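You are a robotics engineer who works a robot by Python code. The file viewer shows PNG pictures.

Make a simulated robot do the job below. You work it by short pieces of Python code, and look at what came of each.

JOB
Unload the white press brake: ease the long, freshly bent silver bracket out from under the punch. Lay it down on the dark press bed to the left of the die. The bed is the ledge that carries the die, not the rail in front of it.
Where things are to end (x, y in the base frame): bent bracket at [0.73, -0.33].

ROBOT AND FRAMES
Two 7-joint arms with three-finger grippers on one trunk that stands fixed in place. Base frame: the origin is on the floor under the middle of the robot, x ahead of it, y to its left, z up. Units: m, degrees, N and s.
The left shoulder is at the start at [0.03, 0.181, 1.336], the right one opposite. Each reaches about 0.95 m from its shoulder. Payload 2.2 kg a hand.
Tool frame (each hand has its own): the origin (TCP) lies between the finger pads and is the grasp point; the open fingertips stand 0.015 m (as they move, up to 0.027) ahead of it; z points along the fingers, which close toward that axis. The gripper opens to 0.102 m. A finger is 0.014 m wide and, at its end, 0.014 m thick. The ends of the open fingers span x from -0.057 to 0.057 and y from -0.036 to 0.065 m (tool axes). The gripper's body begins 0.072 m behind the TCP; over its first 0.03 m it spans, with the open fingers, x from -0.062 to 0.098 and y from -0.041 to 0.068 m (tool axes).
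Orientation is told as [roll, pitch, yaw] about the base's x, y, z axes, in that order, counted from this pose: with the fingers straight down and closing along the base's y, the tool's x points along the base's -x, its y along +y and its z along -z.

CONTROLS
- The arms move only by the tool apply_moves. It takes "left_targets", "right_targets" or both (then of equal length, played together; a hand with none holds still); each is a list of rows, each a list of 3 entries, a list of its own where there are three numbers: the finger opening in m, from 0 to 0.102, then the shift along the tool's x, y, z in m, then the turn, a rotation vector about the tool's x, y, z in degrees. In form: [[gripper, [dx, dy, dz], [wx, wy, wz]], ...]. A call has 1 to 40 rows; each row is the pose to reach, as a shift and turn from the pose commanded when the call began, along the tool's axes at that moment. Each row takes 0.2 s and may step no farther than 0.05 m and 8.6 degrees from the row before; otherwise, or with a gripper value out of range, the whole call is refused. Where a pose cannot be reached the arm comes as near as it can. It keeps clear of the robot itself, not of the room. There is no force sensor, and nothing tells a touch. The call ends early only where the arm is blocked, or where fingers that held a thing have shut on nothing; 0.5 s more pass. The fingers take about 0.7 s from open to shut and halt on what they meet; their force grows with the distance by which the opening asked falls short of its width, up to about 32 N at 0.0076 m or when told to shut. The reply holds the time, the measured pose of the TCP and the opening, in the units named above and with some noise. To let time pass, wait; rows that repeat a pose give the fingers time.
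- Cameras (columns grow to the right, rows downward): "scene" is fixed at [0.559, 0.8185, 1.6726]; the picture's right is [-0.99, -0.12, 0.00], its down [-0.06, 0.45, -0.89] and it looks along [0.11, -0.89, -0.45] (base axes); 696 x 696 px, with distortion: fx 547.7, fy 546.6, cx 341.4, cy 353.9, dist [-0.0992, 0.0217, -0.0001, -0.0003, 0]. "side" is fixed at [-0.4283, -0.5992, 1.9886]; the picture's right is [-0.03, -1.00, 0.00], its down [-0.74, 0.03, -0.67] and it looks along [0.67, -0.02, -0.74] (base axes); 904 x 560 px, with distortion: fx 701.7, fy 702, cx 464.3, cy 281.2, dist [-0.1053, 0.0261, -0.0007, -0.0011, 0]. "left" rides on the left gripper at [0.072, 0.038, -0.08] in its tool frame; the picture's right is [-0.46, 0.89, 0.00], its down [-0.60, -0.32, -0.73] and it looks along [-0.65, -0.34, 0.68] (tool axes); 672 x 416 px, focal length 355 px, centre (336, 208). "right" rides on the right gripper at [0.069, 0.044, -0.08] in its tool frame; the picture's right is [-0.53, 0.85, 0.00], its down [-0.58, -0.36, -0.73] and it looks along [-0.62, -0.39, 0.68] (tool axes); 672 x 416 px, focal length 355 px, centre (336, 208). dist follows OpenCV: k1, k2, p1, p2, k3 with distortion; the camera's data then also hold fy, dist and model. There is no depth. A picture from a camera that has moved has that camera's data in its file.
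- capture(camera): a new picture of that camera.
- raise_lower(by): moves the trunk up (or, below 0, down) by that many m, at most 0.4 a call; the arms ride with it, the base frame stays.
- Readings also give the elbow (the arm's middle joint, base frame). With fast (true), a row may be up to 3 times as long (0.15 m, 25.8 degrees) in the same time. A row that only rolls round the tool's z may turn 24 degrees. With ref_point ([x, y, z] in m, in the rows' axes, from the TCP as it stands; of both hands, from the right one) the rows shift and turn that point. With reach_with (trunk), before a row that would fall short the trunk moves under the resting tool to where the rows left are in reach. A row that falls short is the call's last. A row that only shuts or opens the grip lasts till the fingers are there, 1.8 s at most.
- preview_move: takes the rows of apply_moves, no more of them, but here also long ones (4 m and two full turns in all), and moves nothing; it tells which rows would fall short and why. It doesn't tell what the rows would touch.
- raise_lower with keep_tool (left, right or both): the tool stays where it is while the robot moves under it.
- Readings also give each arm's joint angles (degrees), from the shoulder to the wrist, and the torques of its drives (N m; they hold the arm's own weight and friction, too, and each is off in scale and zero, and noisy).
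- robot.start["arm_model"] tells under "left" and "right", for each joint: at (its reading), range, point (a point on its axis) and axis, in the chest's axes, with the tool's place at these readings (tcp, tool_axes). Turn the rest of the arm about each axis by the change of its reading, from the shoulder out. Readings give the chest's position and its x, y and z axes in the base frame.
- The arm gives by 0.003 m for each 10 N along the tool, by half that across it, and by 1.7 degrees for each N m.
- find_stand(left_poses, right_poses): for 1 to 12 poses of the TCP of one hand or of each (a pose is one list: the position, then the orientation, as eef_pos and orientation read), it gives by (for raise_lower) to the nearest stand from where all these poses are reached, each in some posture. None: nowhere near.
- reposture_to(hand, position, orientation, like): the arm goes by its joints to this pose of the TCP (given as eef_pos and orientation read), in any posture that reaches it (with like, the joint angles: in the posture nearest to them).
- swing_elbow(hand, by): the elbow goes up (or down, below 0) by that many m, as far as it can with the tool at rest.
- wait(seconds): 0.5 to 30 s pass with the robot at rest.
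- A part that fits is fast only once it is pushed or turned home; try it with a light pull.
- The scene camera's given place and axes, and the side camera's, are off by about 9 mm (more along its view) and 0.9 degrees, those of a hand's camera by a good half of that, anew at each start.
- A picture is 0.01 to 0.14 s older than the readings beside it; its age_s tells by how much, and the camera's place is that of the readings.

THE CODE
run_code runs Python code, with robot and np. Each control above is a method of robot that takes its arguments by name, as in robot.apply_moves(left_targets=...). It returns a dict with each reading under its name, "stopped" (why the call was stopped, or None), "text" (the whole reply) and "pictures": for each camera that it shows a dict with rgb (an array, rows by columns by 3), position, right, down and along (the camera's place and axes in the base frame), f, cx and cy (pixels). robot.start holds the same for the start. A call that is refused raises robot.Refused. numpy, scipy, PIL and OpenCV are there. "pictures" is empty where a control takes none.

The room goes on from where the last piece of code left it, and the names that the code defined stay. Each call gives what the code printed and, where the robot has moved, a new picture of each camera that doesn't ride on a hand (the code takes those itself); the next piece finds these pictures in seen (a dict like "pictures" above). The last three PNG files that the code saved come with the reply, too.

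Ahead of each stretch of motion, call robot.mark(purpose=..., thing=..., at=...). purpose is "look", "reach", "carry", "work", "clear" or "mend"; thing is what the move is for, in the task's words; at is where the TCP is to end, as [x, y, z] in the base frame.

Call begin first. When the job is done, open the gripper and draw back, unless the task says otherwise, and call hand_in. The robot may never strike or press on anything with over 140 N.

Request:
begin()

```text
The code runs in /workdir/runs/start0.
time: 0.0
left_eef_pos: [0.4951, -0.0245, 1.4199]
left_orientation: [0.0, 0.1, 0.0]
left_gripper_width: 0.1
left_joint angles: [-32.8, 28.6, -0.1, 81.8, -16.9, 81.1, 37.2]
left_joint torques: [-5.97, -16.56, -14.25, -7.31, -0.12, -0.18, 0.47]
left_elbow: [0.208, 0.1813, 1.6679]
right_eef_pos: [0.1654, -0.5877, 1.3392]
right_orientation: [0.1, 0.1, 0.0]
right_gripper_width: 0.0995
right_joint angles: [66.0, -14.4, 11.1, 101.4, -8.9, 63.7, -63.4]
right_joint torques: [-1.25, -11.6, -10.29, -5.82, -0.01, 0.05, 0.0]
right_elbow: [0.0221, -0.2923, 1.6895]
trunk travel left (down, up): [-0.42, 0.12]
chest position: [0.0023, -0.0027, 1.334]
chest axes: [[1.0, 0.0002, -0.002], [-0.0002, 1.0, 0.0016], [0.002, -0.0016, 1.0]]
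at 0 s; pictures: scene, side
```

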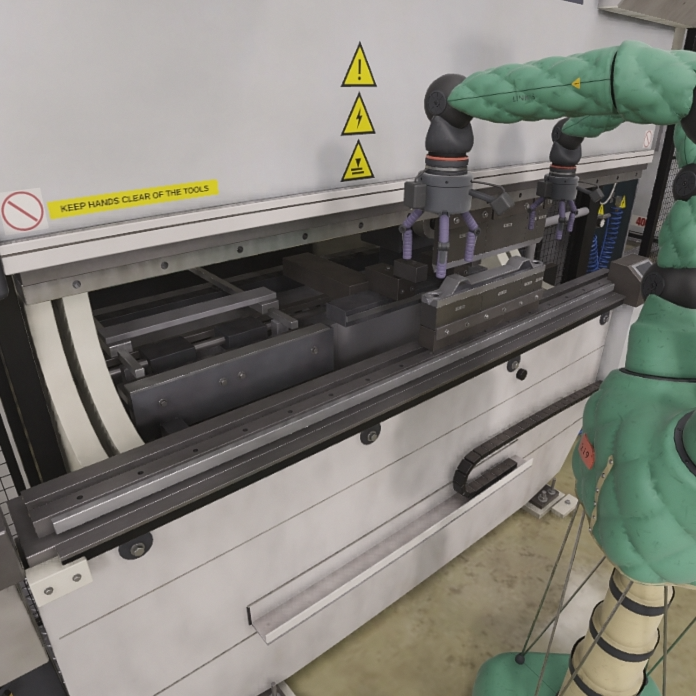

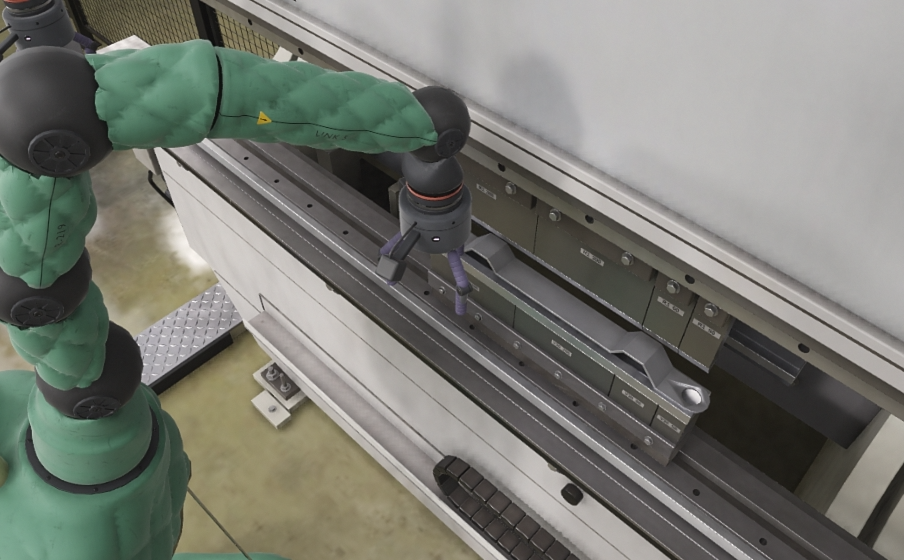

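```python
import json, cv2
from PIL import Image
s=robot.start
print(s.keys())
for k,v in s.items():
    if k not in('pictures','text'): print(k,v)
for c,p in s['pictures'].items():
    print(c,{k:(v if k!='rgb' else v.shape) for k,v in p.items()})
def crop(p,box,sc,name):
    im=Image.fromarray(p['rgb']).crop(box); im=im.resize((im.width*sc,im.height*sc),Image.LANCZOS); im.save(name)
crop(s['pictures']['scene'],(380,200,600,380),5,'a.png')
crop(s['pictures']['side'],(420,180,760,480),4,'b.png')
```

```text
dict_keys(['stopped', 'text', 'time', 'left_eef_pos', 'left_orientation', 'left_gripper_width', 'left_joint angles', 'left_joint torques', 'left_elbow', 'right_eef_pos', 'right_orientation', 'right_gripper_width', 'right_joint angles', 'right_joint torques', 'right_elbow', 'trunk travel left (down, up)', 'chest position', 'chest axes', 'pictures', 'arm_model'])
stopped None
time 0.0
left_eef_pos [0.4951, -0.0245, 1.4199]
left_orientation [0.0, 0.1, 0.0]
left_gripper_width 0.1
left_joint angles [-32.8, 28.6, -0.1, 81.8, -16.9, 81.1, 37.2]
left_joint torques [-5.97, -16.56, -14.25, -7.31, -0.12, -0.18, 0.47]
left_elbow [0.208, 0.1813, 1.6679]
right_eef_pos [0.1654, -0.5877, 1.3392]
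right_orientation [0.1, 0.1, 0.0]
right_gripper_width 0.0995
right_joint angles [66.0, -14.4, 11.1, 101.4, -8.9, 63.7, -63.4]
right_joint torques [-1.25, -11.6, -10.29, -5.82, -0.01, 0.05, 0.0]
right_elbow [0.0221, -0.2923, 1.6895]
trunk travel left (down, up) [-0.42, 0.12]
chest position [0.0023, -0.0027, 1.334]
chest axes [[1.0, 0.0002, -0.002], [-0.0002, 1.0, 0.0016], [0.002, -0.0016, 1.0]]
arm_model {'left': {'at': [-32.84, 28.62, -0.08, 81.83, -16.95, 81.15, 37.15], 'range': [[-129.0, 129.0], [-84.0, 118.0], [-26.0, 95.0], [2.0, 147.0], [-164.0, 164.0], [-115.0, 115.0], [-172.0, 172.0]], 'point': [[0.0277, 0.1257, -0.1561], [0.0274, 0.1834, 0.0011], [0.1024, 0.1943, 0.1723], [0.2053, 0.1821, 0.3328], [0.3035, 0.1217, 0.3521], [0.4887, -0.0187, 0.3168], [0.4889, -0.0188, 0.2468]], 'axis': [[-0.0018, 0.3444, 0.9388], [0.5428, 0.7888, -0.2883], [0.5428, 0.7888, -0.2883], [0.5428, 0.7888, -0.2883], [-0.788, 0.5971, 0.1501], [0.6039, 0.797, -0.0001], [-0.003, 0.0024, 1.0]], 'slides': [False, False, False, False, False, False, False], 'tcp': [0.4893, -0.0192, 0.0883], 'tool_axes': [[-1.0, 0.0, -0.003], [0.0, 1.0, -0.0024], [0.003, -0.0024, -1.0]]}, 'right': {'at': [66.01, -14.41, 11.07, 101.39, -8.91, 63.74, -63.36], 'range': [[-129.0, 129.0], [-84.0, 118.0], [-26.0, 95.0], [2.0, 147.0], [-164.0, 164.0], [-115.0, 115.0], [-172.0, 172.0]], 'point': [[0.0277, -0.122, -0.1558], [0.0274, -0.1791, 0.0017], [0.0081, -0.201, 0.1866], [0.0187, -0.2888, 0.3559], [0.0654, -0.395, 0.341], [0.1603, -0.5836, 0.2377], [0.1605, -0.5837, 0.1677]], 'axis': [[0.0018, 0.3414, -0.9399], [0.9133, 0.3822, 0.1406], [0.9133, 0.3822, 0.1406], [0.9133, 0.3822, 0.1406], [0.4035, -0.8024, -0.4396], [0.8938, 0.4485, 0.0016], [0.0028, -0.0021, -1.0]], 'slides': [False, False, False, False, False, False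, False], 'tcp': [0.1609, -0.5841, 0.0092], 'tool_axes': [[-1.0, -0.0001, -0.0028], [-0.0001, 1.0, -0.0022], [0.0028, -0.0021, -1.0]]}}
scene {'position': array([0.559 , 0.8185, 1.6726]), 'right': array([-0.9924, -0.1227,  0.    ]), 'down': array([-0.0554,  0.4483, -0.8921]), 'along': array([ 0.1095, -0.8854, -0.4517]), 'f': 547.7, 'cx': 341.4, 'cy': 353.9, 'fy': 546.6, 'dist': array([-0.0992,  0.0217, -0.0001, -0.0003,  0.    ]), 'model': 'radial', 'age_s': 0.107, 'rgb': (696, 696, 3)}
right {'position': array([ 0.0985, -0.5453,  1.418 ]), 'right': array([5.352e-01, 8.448e-01, 2.000e-04]), 'down': array([ 0.577 , -0.3657,  0.7304]), 'along': array([ 0.617 , -0.3908, -0.6831]), 'f': 354.7, 'cx': 336.0, 'cy': 208.0, 'age_s': 0.034, 'rgb': (416, 672, 3)}
left {'position': array([0.423 , 0.0137, 1.5   ]), 'right': array([4.655e-01, 8.851e-01, 8.000e-04]), 'down': array([ 0.6046, -0.3187,  0.73  ]), 'along': array([ 0.6463, -0.3394, -0.6836]), 'f': 354.7, 'cx': 336.0, 'cy': 208.0, 'age_s': 0.054, 'rgb': (416, 672, 3)}
side {'position': array([-0.4283, -0.5992,  1.9886]), 'right': array([-0.0344, -0.9994,  0.    ]), 'down': array([-0.738 ,  0.0254, -0.6743]), 'along': array([ 0.6739, -0.0232, -0.7384]), 'f': 701.7, 'cx': 464.3, 'cy': 281.2, 'fy': 702.0, 'dist': array([-0.1053,  0.0261, -0.0007, -0.0011,  0.    ]), 'model': 'radial', 'age_s': 0.119, 'rgb': (560, 904, 3)}
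at 0 s; pictures: a.png, b.png
```

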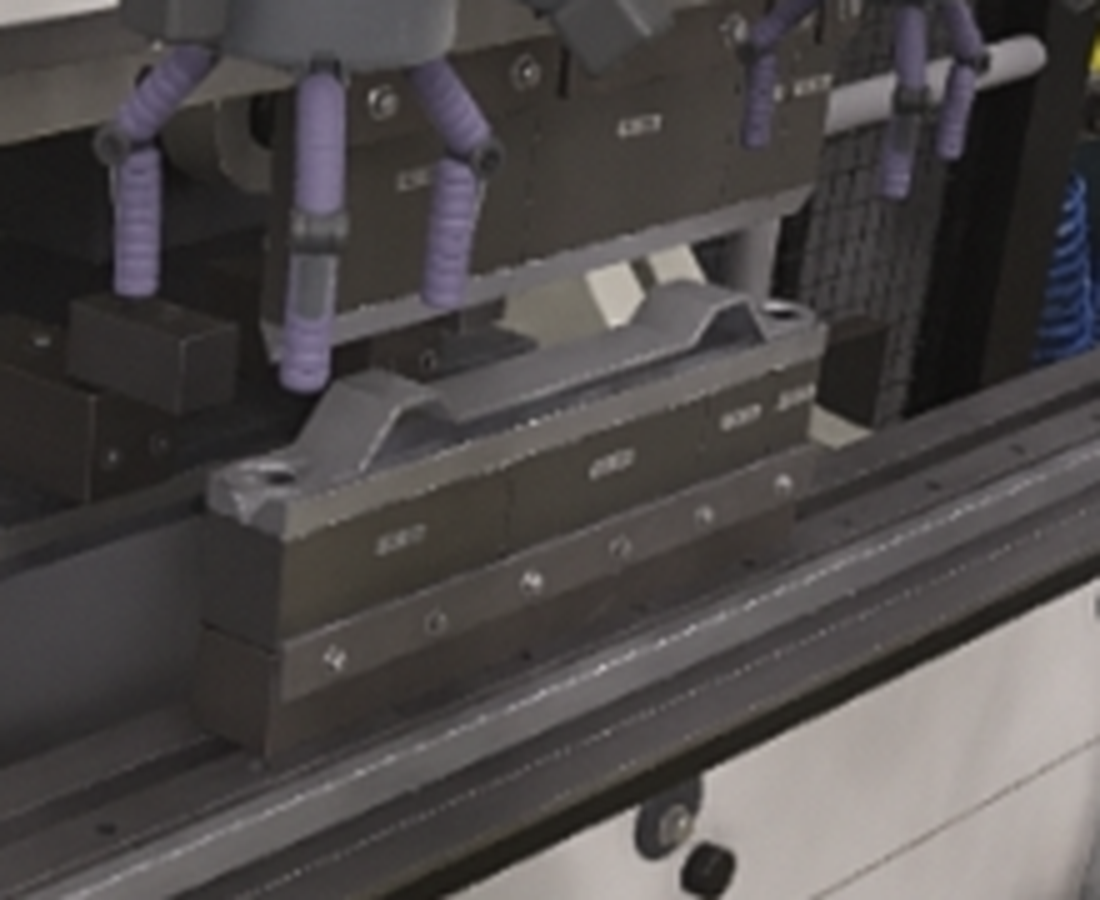

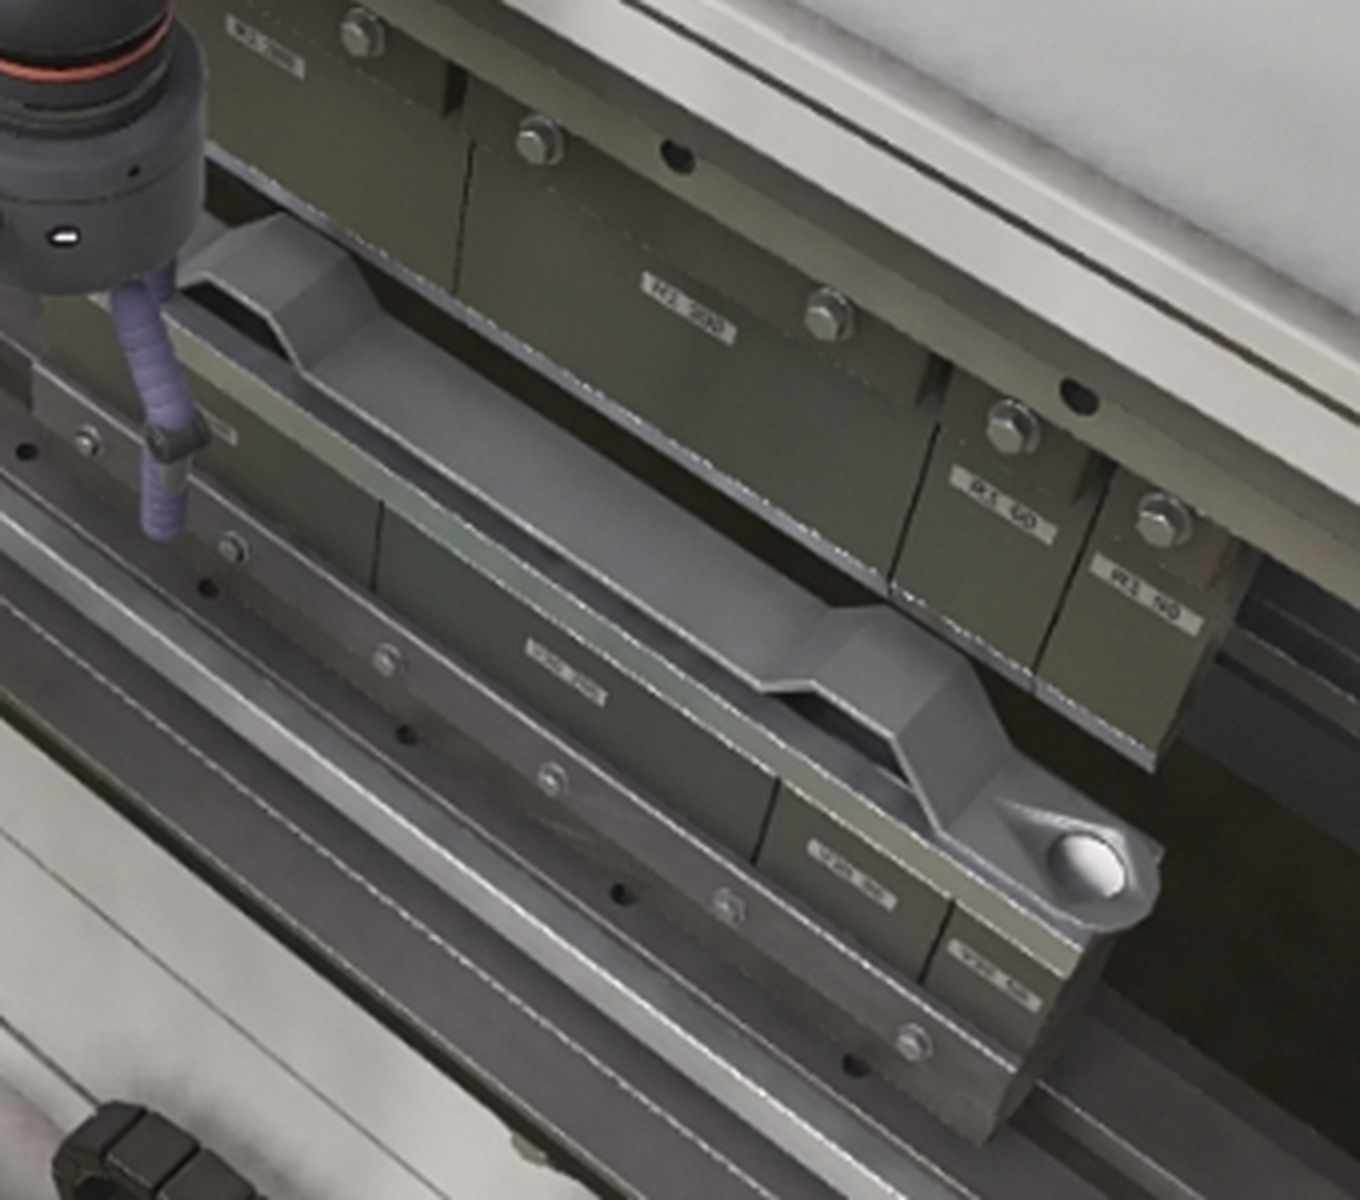

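```python
L0=robot.capture(camera='left')['pictures']['left']
R0=robot.capture(camera='right')['pictures']['right']
Image.fromarray(L0['rgb']).save('l.png');Image.fromarray(R0['rgb']).save('r.png')
for p in (L0,R0): print({k:(v if k!='rgb' else v.shape) for k,v in p.items()})
```

```text
{'position': array([0.423 , 0.0137, 1.5   ]), 'right': array([4.655e-01, 8.851e-01, 8.000e-04]), 'down': array([ 0.6046, -0.3187,  0.73  ]), 'along': array([ 0.6463, -0.3394, -0.6836]), 'f': 354.7, 'cx': 336.0, 'cy': 208.0, 'age_s': 0.054, 'rgb': (416, 672, 3)}
{'position': array([ 0.0985, -0.5453,  1.418 ]), 'right': array([5.352e-01, 8.448e-01, 2.000e-04]), 'down': array([ 0.577 , -0.3657,  0.7304]), 'along': array([ 0.617 , -0.3908, -0.6831]), 'f': 354.7, 'cx': 336.0, 'cy': 208.0, 'age_s': 0.034, 'rgb': (416, 672, 3)}
at 0 s; pictures: l.png, r.png
```

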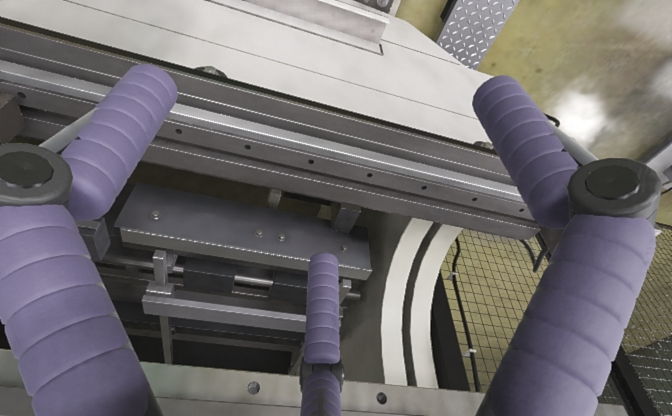

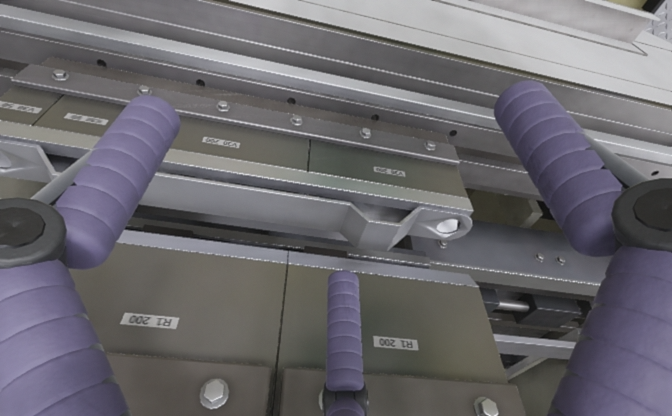

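```python
S0=s['pictures']['scene']; D0=s['pictures']['side']
def K(p): return np.array([[p['f'],0,p['cx']],[0,p.get('fy',p['f']),p['cy']],[0,0,1.]])
def Rm(p): return np.array([p['right'],p['down'],p['along']])
def ray(p,uv):
    d=p.get('dist',np.zeros(5))
    n=cv2.undistortPointsIter(np.array([[uv]],float),K(p),np.array(d,float),None,None,(3,50,1e-9))[0,0]
    v=Rm(p).T@np.array([n[0],n[1],1]); return np.array(p['position']),v/np.linalg.norm(v)
def proj(p,X):
    X=np.atleast_2d(X).astype(float); c=(X-p['position'])@Rm(p).T
    uv,_=cv2.projectPoints(c,np.zeros(3),np.zeros(3),K(p),np.array(p.get('dist',np.zeros(5)),float)); return uv[:,0]
def tri(*obs):
    A=np.zeros((3,3));b=np.zeros(3);rs=[]
    for p,uv in obs:
        o,d=ray(p,uv);M=np.eye(3)-np.outer(d,d);A+=M;b+=M@o;rs.append((o,M))
    X=np.linalg.solve(A,b);return X.round(4),[round(float(np.linalg.norm(M@(X-o))),4) for o,M in rs]
def onz(p,uv,z):
    o,d=ray(p,uv);return (o+d*(z-o[2])/d[2]).round(4)
from PIL import ImageDraw
def gcrop(p,box,sc,name,step=20,gain=1.0):
    a=np.clip(255*(p['rgb']/255.)**(1/gain),0,255).astype(np.uint8)
    im=Image.fromarray(a).crop(box); im=im.resize((im.width*sc,im.height*sc),Image.BICUBIC)
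    d=ImageDraw.Draw(im)
    for x in range((box[0]//step+1)*step,box[2],step):
        X=(x-box[0]+.5)*sc; d.line([(X,0),(X,8)],fill='yellow'); d.text((X+2,8),str(x),fill='yellow')
        for y in range((box[1]//step+1)*step,box[3],step):
            Y=(y-box[1]+.5)*sc; d.line([(X-2,Y),(X+2,Y)],fill='cyan');d.line([(X,Y-2),(X,Y+2)],fill='cyan')
    for y in range((box[1]//step+1)*step,box[3],step):
        Y=(y-box[1]+.5)*sc; d.line([(0,Y),(8,Y)],fill='yellow'); d.text((10,Y-4),str(y),fill='yellow')
    im.save(name)
gcrop(R0,(280,100,520,310),5,'a.png')
gcrop(R0,(0,30,300,300),4,'b.png')
gcrop(S0,(405,235,560,365),8,'c.png',10,1.4)
```

```text
at 0 s; pictures: a.png, b.png, c.png
```

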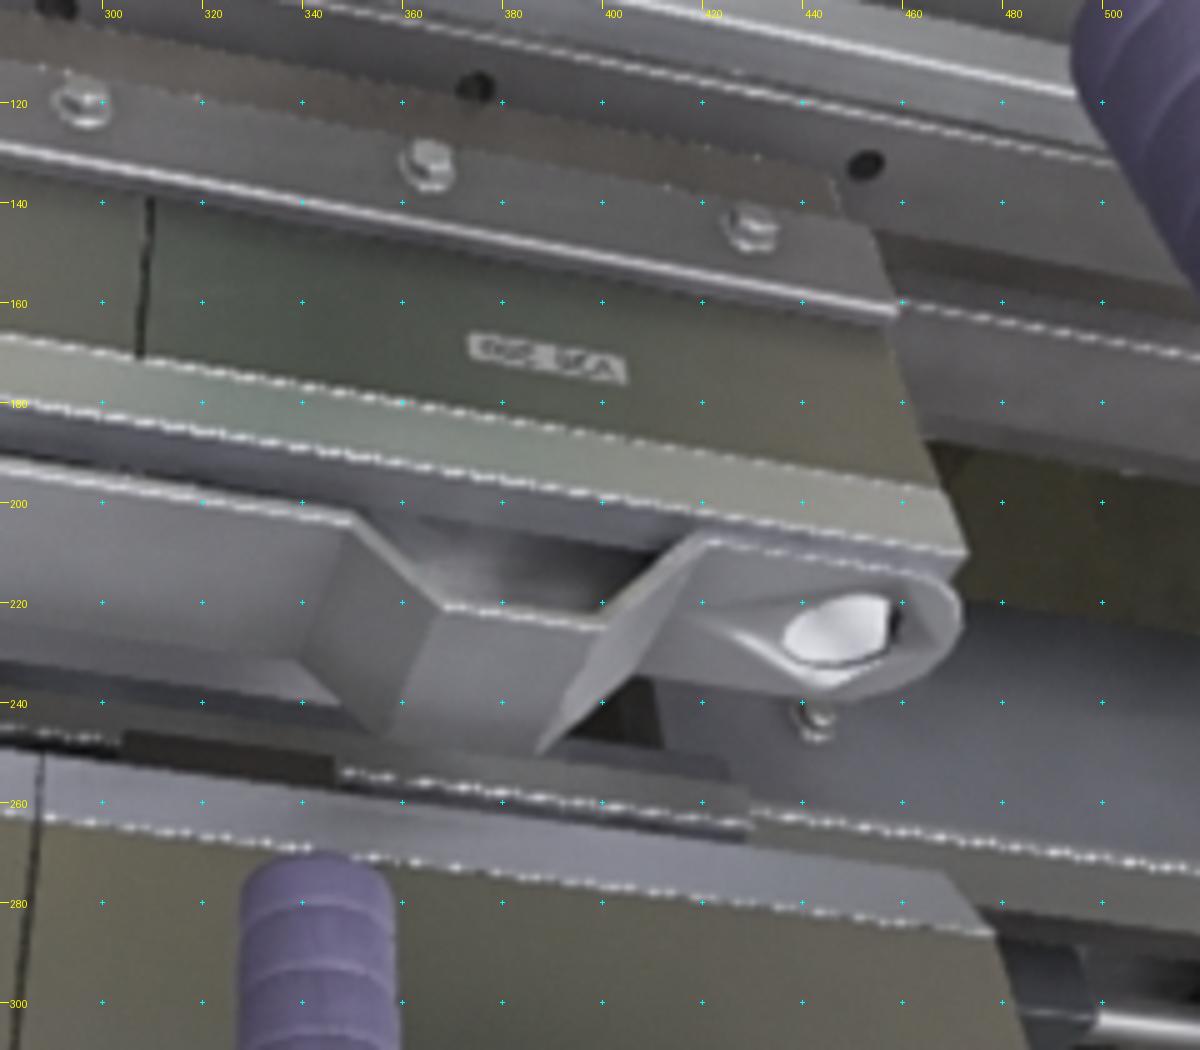

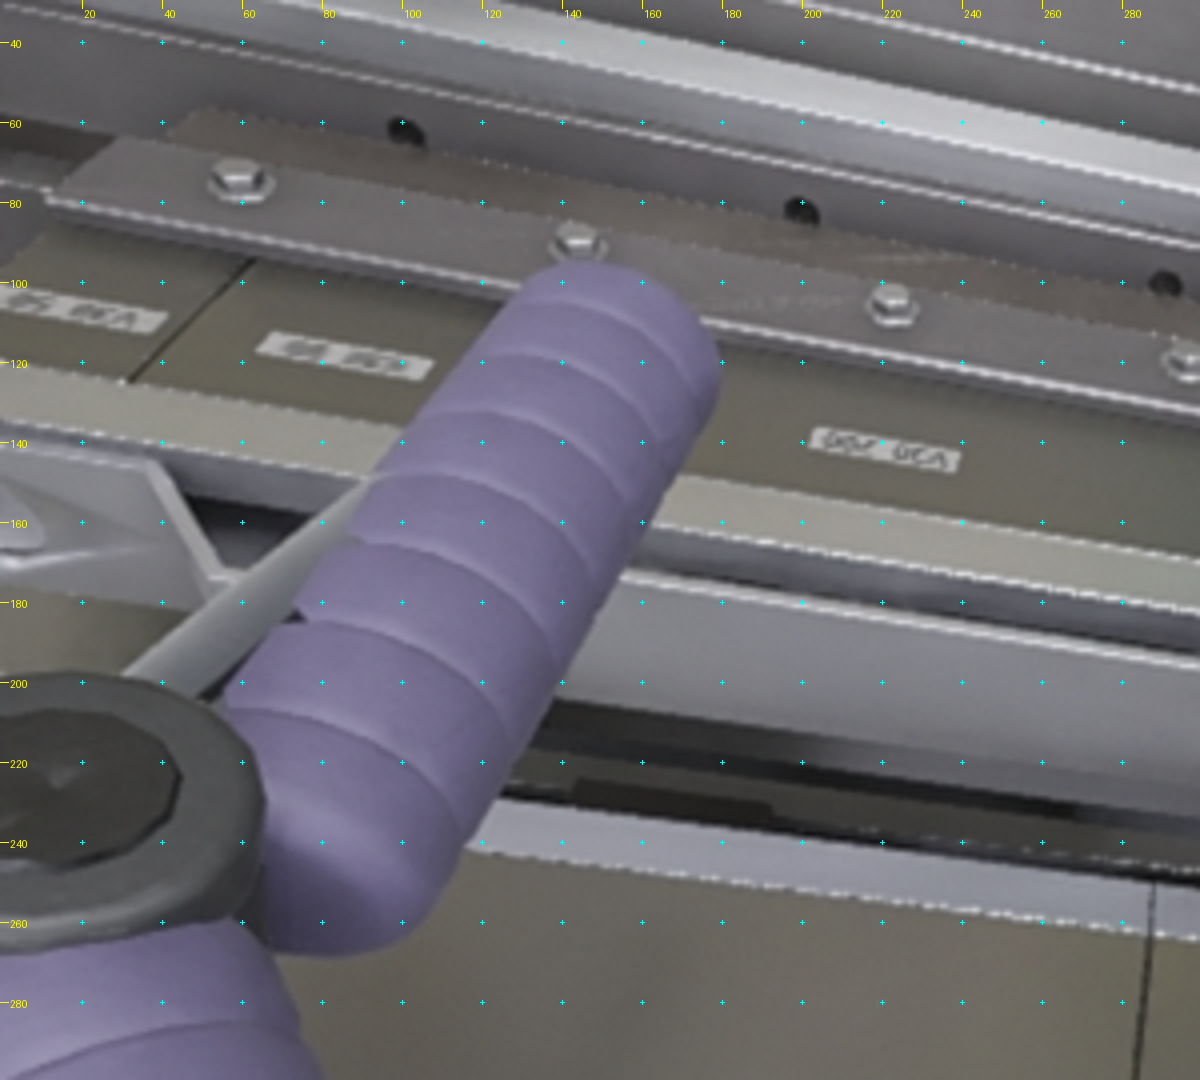

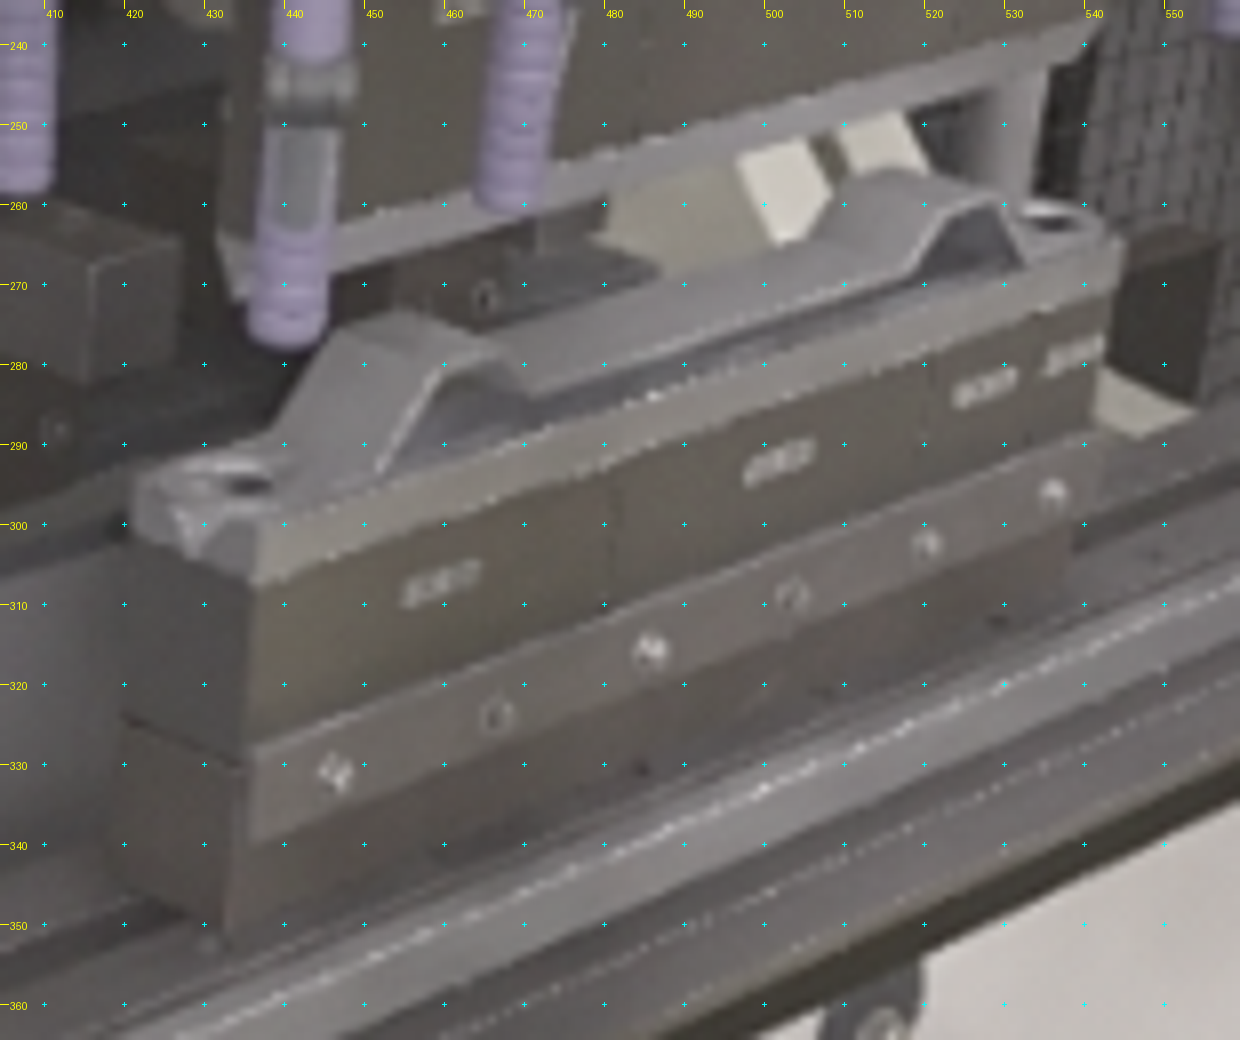

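```python
gcrop(D0,(400,205,560,365),7,'a.png',10,1.3)
gcrop(D0,(570,310,740,480),7,'b.png',10,1.3)
gcrop(L0,(0,40,400,300),3,'c.png',20,1.3)
```

```text
at 0 s; pictures: a.png, b.png, c.png
```

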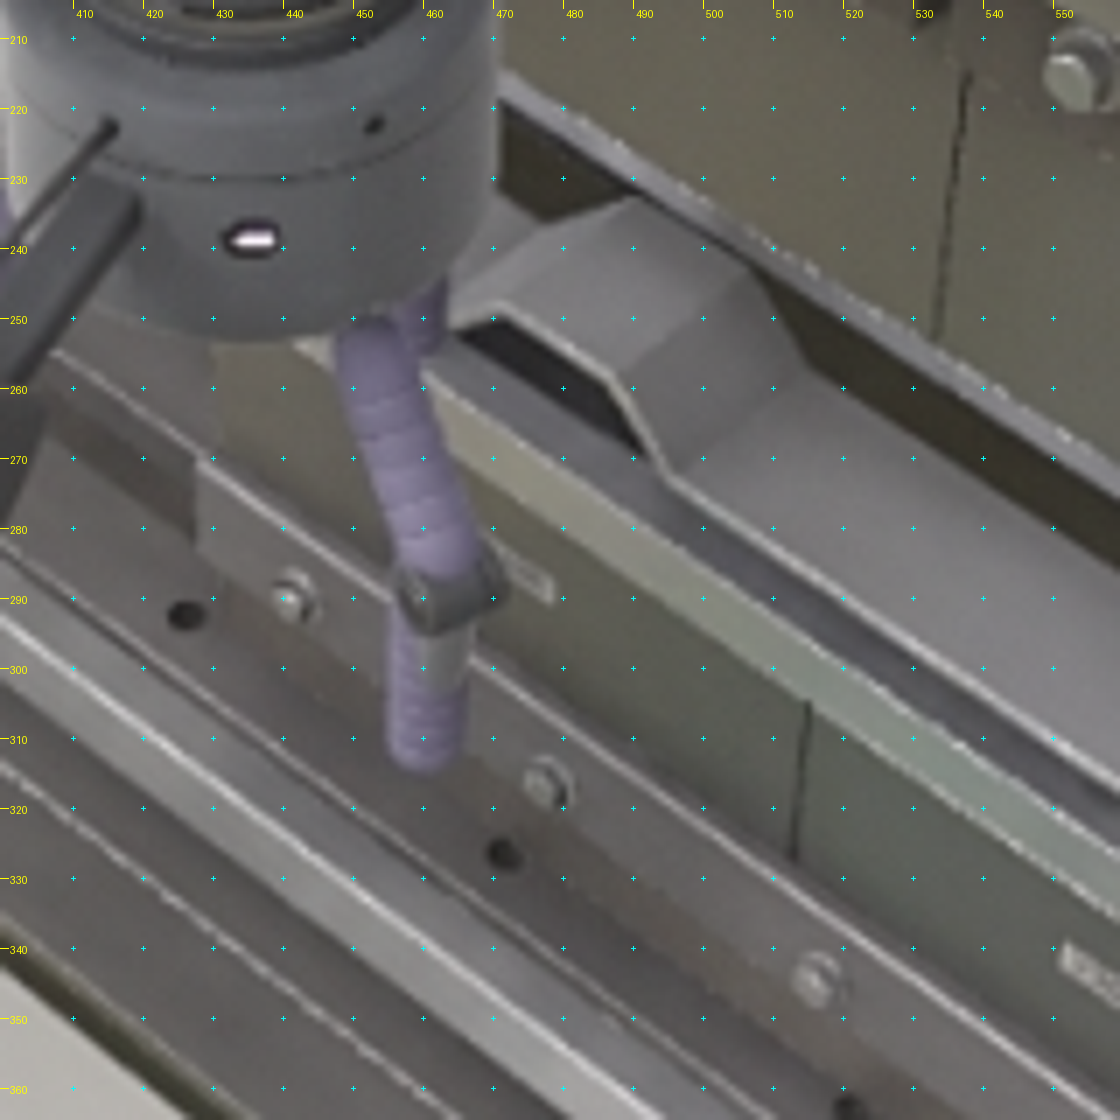

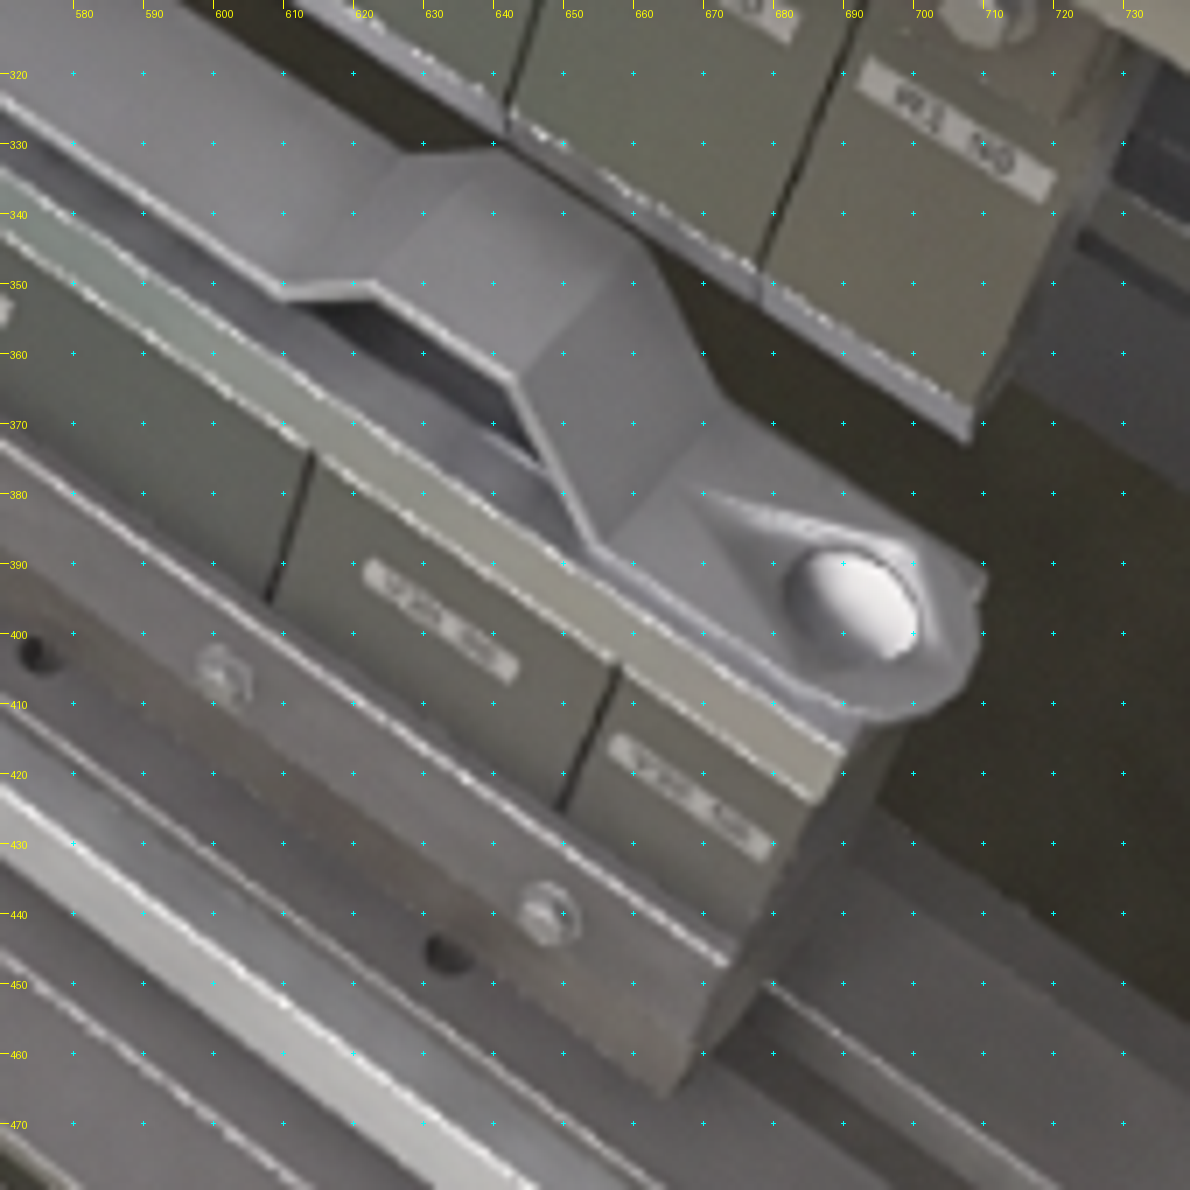

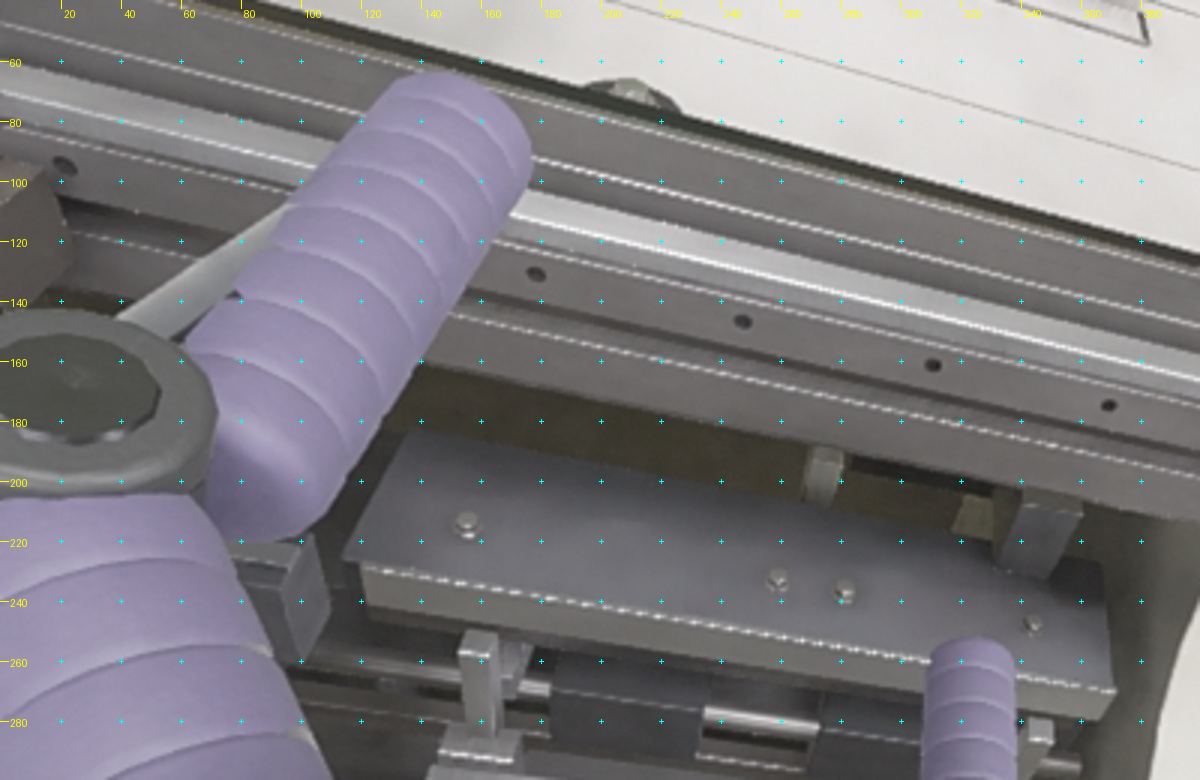

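```python
gcrop(S0,(395,190,495,290),10,'a.png',10,1.3)
gcrop(S0,(515,185,595,255),12,'b.png',10,1.3)
gcrop(S0,(0,330,450,580),3,'c.png',20,1.5)
cams={'S':S0,'D':D0,'R':R0,'L':L0}
obs={
'b1':dict(S=(446.5,331),D=(441.3,290),R=(430,144.5)),
'b2':dict(S=(466.7,324),D=(477.5,316.5),R=(365.3,132)),
'b3':dict(S=(485.8,315.8),D=(516.3,344.3),R=(296.3,119.5)),
'b4':dict(S=(503.5,309),D=(557.6,374.5),R=(222.5,105)),
'b5':dict(S=(520.3,302.3),D=(601.3,406.3),R=(144,89.5)),
'b6':dict(S=(536.3,296),D=(647.7,440),R=(59.7,73.7)),
'hA':dict(D=(426,292.4),R=(452.8,132.4),L=(21,95),S=(430.3,352.5)),
'hB':dict(D=(471.5,326.5),R=(374.8,117)),
'hC':dict(D=(520.7,363),R=(291,100.3),S=(484.7,330.5)),
'hD':dict(D=(574.7,403),R=(200,82.2)),
'hE':dict(D=(633.3,445.7),R=(101,62.5),S=(529,312)),
'dieL':dict(R=(473,210),S=(436.7,299.5)),
'dieR':dict(D=(690,416.8),S=(544.3,264.5)),
'Lti':dict(R=(368.5,220.7),D=(486.7,258.3)),
'Lto':dict(R=(399.5,224.7),D=(471.5,248),S=(459.5,280.5)),
'Lbi':dict(R=(349.5,203.3),D=(495,273)),
'Lbo':dict(R=(420,207.3),S=(451.7,293.5)),
'Rbi':dict(D=(609.5,351.3),S=(518.5,268.5)),
'Rti':dict(D=(623,350.3),S=(523.7,261)),
'Rto':dict(D=(642.7,363.7),S=(528.5,259.5),R=(53,174)),
'Rbo':dict(D=(654.5,388),S=(533,267.5),R=(37.5,145)),
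'seam1':dict(D=(515,304.7),R=(307.5,171.3)),
'seam3':dict(D=(657.7,404.3),R=(31.5,125)),
'pseam':dict(D=(533.3,254),R=(287,262.7)),
'punchLtip':dict(S=(434,272),R=(468,274)),
'punchRtip':dict(S=(538.7,242),D=(708,373)),
}
for k,o in obs.items(): print(k,*tri(*[(cams[c],uv) for c,uv in o.items()]))
```

```text
b1 [ 0.4266 -0.593   1.0315] [0.0151, 0.0066, 0.0131]
b2 [ 0.3636 -0.6572  1.0293] [0.0158, 0.0075, 0.0139]
b3 [ 0.2992 -0.7213  1.0318] [0.0179, 0.0084, 0.0149]
b4 [ 0.235  -0.7847  1.0322] [0.02, 0.0088, 0.0161]
b5 [ 0.171  -0.8466  1.0343] [0.0219, 0.009, 0.0167]
b6 [ 0.1075 -0.9081  1.0365] [0.0229, 0.0094, 0.0163]
hA [ 0.4596 -0.5622  0.9827] [0.0062, 0.0105, 0.014, 0.0208]
hB [ 0.3319 -0.6366  1.0362] [0.0022, 0.0022]
hC [ 0.2955 -0.7317  0.9803] [0.0082, 0.0152, 0.0172]
hD [ 0.1896 -0.8016  1.0066] [0.001, 0.001]
hE [ 0.1262 -0.8992  0.9834] [0.0087, 0.0163, 0.0216]
dieL [ 0.4663 -0.5781  1.1304] [0.0117, 0.0117]
dieR [ 0.0986 -0.9484  1.1295] [0.015, 0.015]
Lti [ 0.3485 -0.6623  1.1844] [0.004, 0.004]
Lto [ 0.4021 -0.6459  1.1642] [0.0096, 0.0067, 0.0125]
Lbi [ 0.3307 -0.6743  1.1686] [0.004, 0.004]
Lbo [ 0.4238 -0.6303  1.1316] [0.0104, 0.0104]
Rbi [ 0.2047 -0.8444  1.146 ] [0.0117, 0.0117]
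Rti [ 0.1896 -0.8585  1.1669] [0.0111, 0.0111]
Rto [ 0.1585 -0.8865  1.1663] [0.0096, 0.0196, 0.0153]
Rbo [ 0.1361 -0.9047  1.1352] [0.0087, 0.0199, 0.0154]
seam1 [ 0.2939 -0.7044  1.1345] [0.0028, 0.0028]
seam3 [ 0.1067 -0.8977  1.1265] [0.0007, 0.0007]
pseam [ 0.3074 -0.729   1.2341] [0.0035, 0.0035]
punchLtip [ 0.4808 -0.6069  1.2005] [0.0081, 0.0081]
punchRtip [ 0.1252 -0.9631  1.1995] [0.0145, 0.0145]
at 0 s; pictures: a.png, b.png, c.png
```

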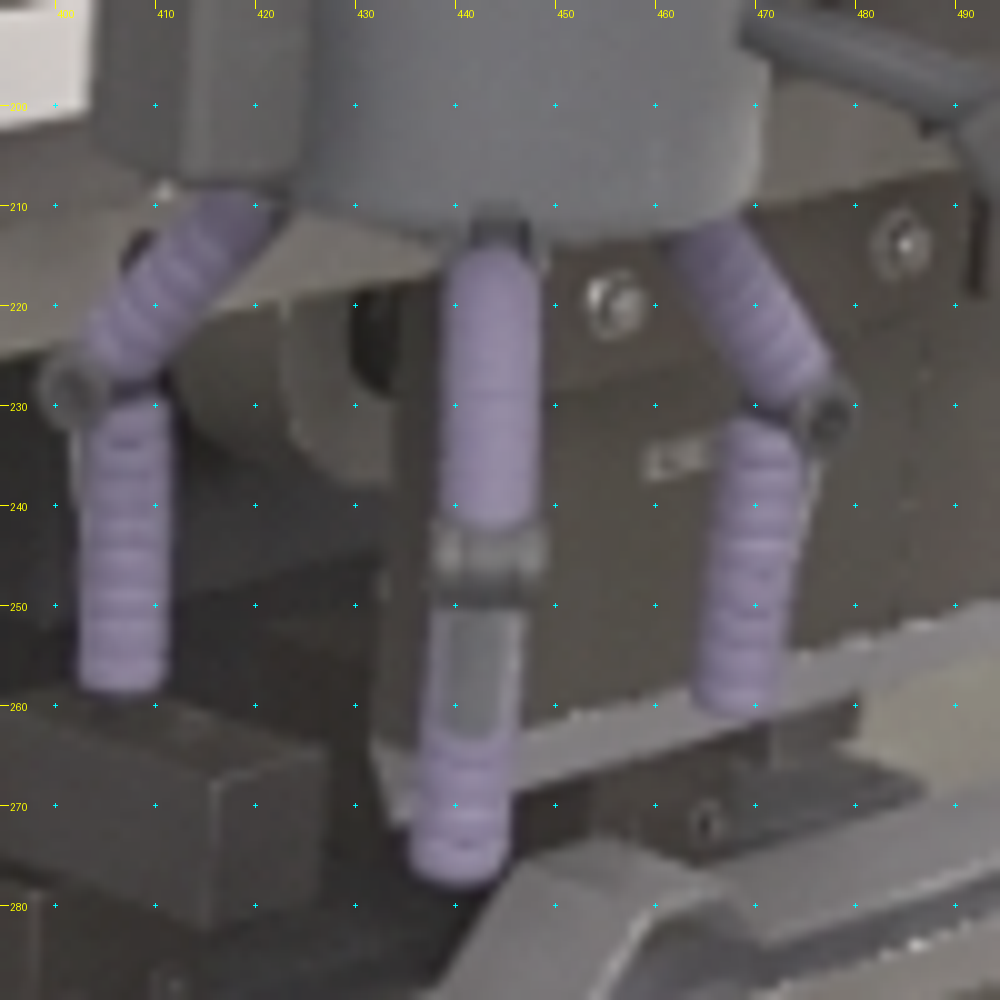

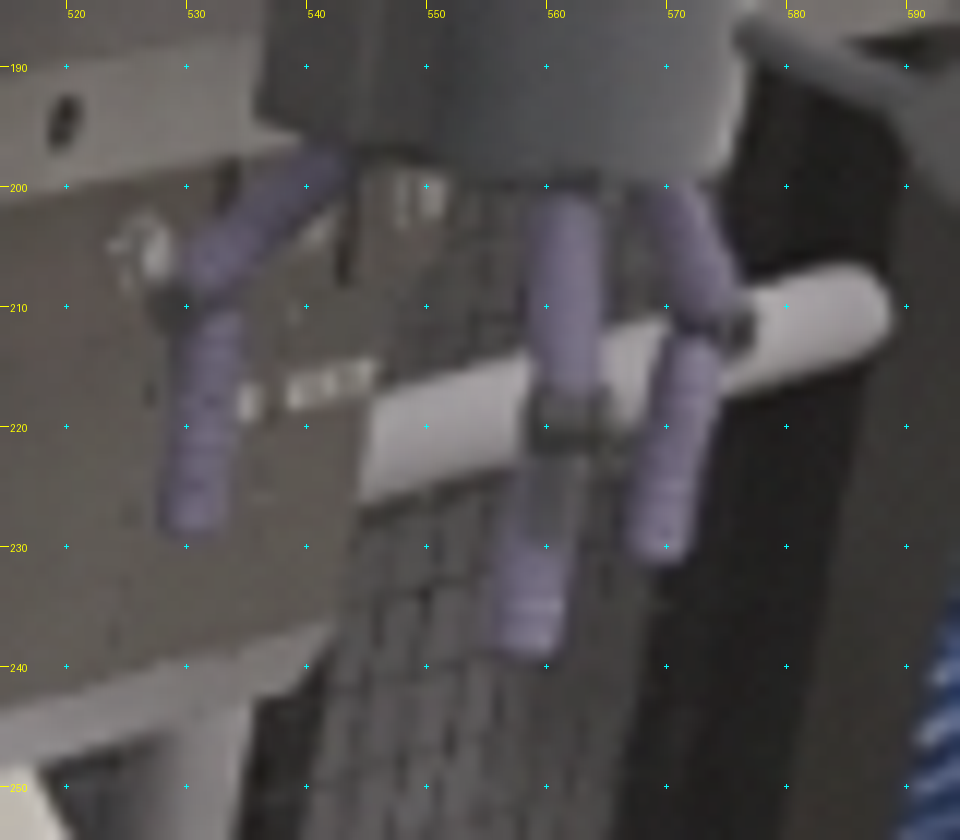

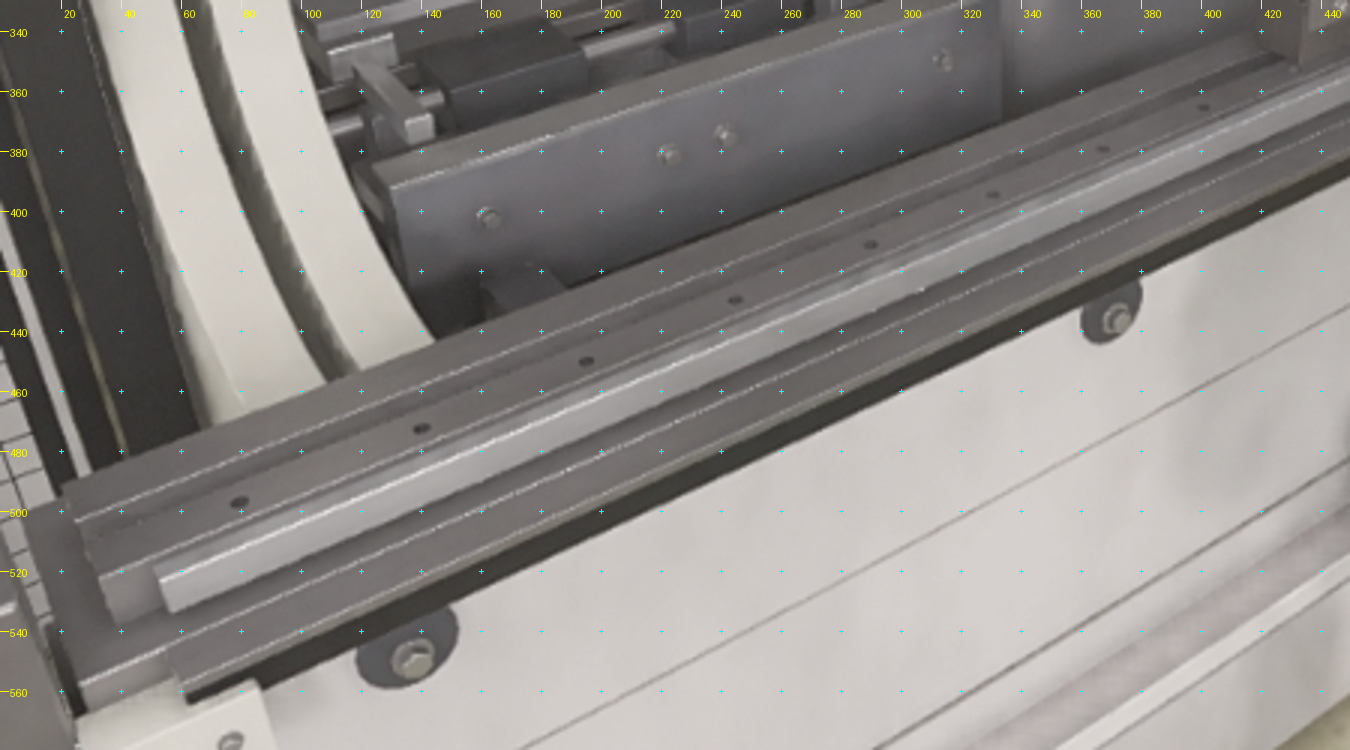

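```python
gcrop(D0,(200,120,420,300),5,'a.png',20,1.3)
gcrop(L0,(380,50,672,300),4,'b.png',20,1.3)
gcrop(R0,(440,60,672,300),4,'c.png',20,1.3)
from scipy.spatial.transform import Rotation as Rot
Rbase=np.diag([-1.,1,-1])
def o2R(o): return Rot.from_euler('xyz',o,degrees=True).as_matrix()@Rbase
def R2o(R): return Rot.from_matrix(R@Rbase.T).as_euler('xyz',degrees=True)
def tips(pos,ori,w,z=0.015):
    r=w/2+0.007
    return np.array([np.array(pos)+o2R(ori)@np.array([r*np.cos(a),r*np.sin(a),z]) for a in np.radians([210,90,330])])
TL=tips(s['left_eef_pos'],s['left_orientation'],0.1);TR=tips(s['right_eef_pos'],s['right_orientation'],0.1)
print(proj(S0,TL),proj(S0,TR),proj(D0,TR),proj(D0,TL),proj(R0,TR),proj(L0,TL),sep='\n')
```

```text
[[415.65889863 261.70042444]
 [448.90141848 280.07261293]
 [476.69266977 264.21740547]]
[[541.63917895 232.98247322]
 [569.14707403 242.5870754 ]
 [580.09407048 234.751337  ]]
[[460.38507932 260.77590389]
 [394.17765594 290.30510936]
 [462.85799733 318.7068192 ]]
[[ 98.41513263  85.07617582]
 [ 34.95793563 105.04302827]
 [ 76.77716463 121.18483616]]
[[341.02429818 260.85612361]
 [507.47917681  82.5793452 ]
 [161.2587521   95.71875591]]
[[330.48650916 261.7674426 ]
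 [504.95101092 100.66143184]
 [167.64391382  88.78511946]]
at 0 s; pictures: a.png, b.png, c.png
```

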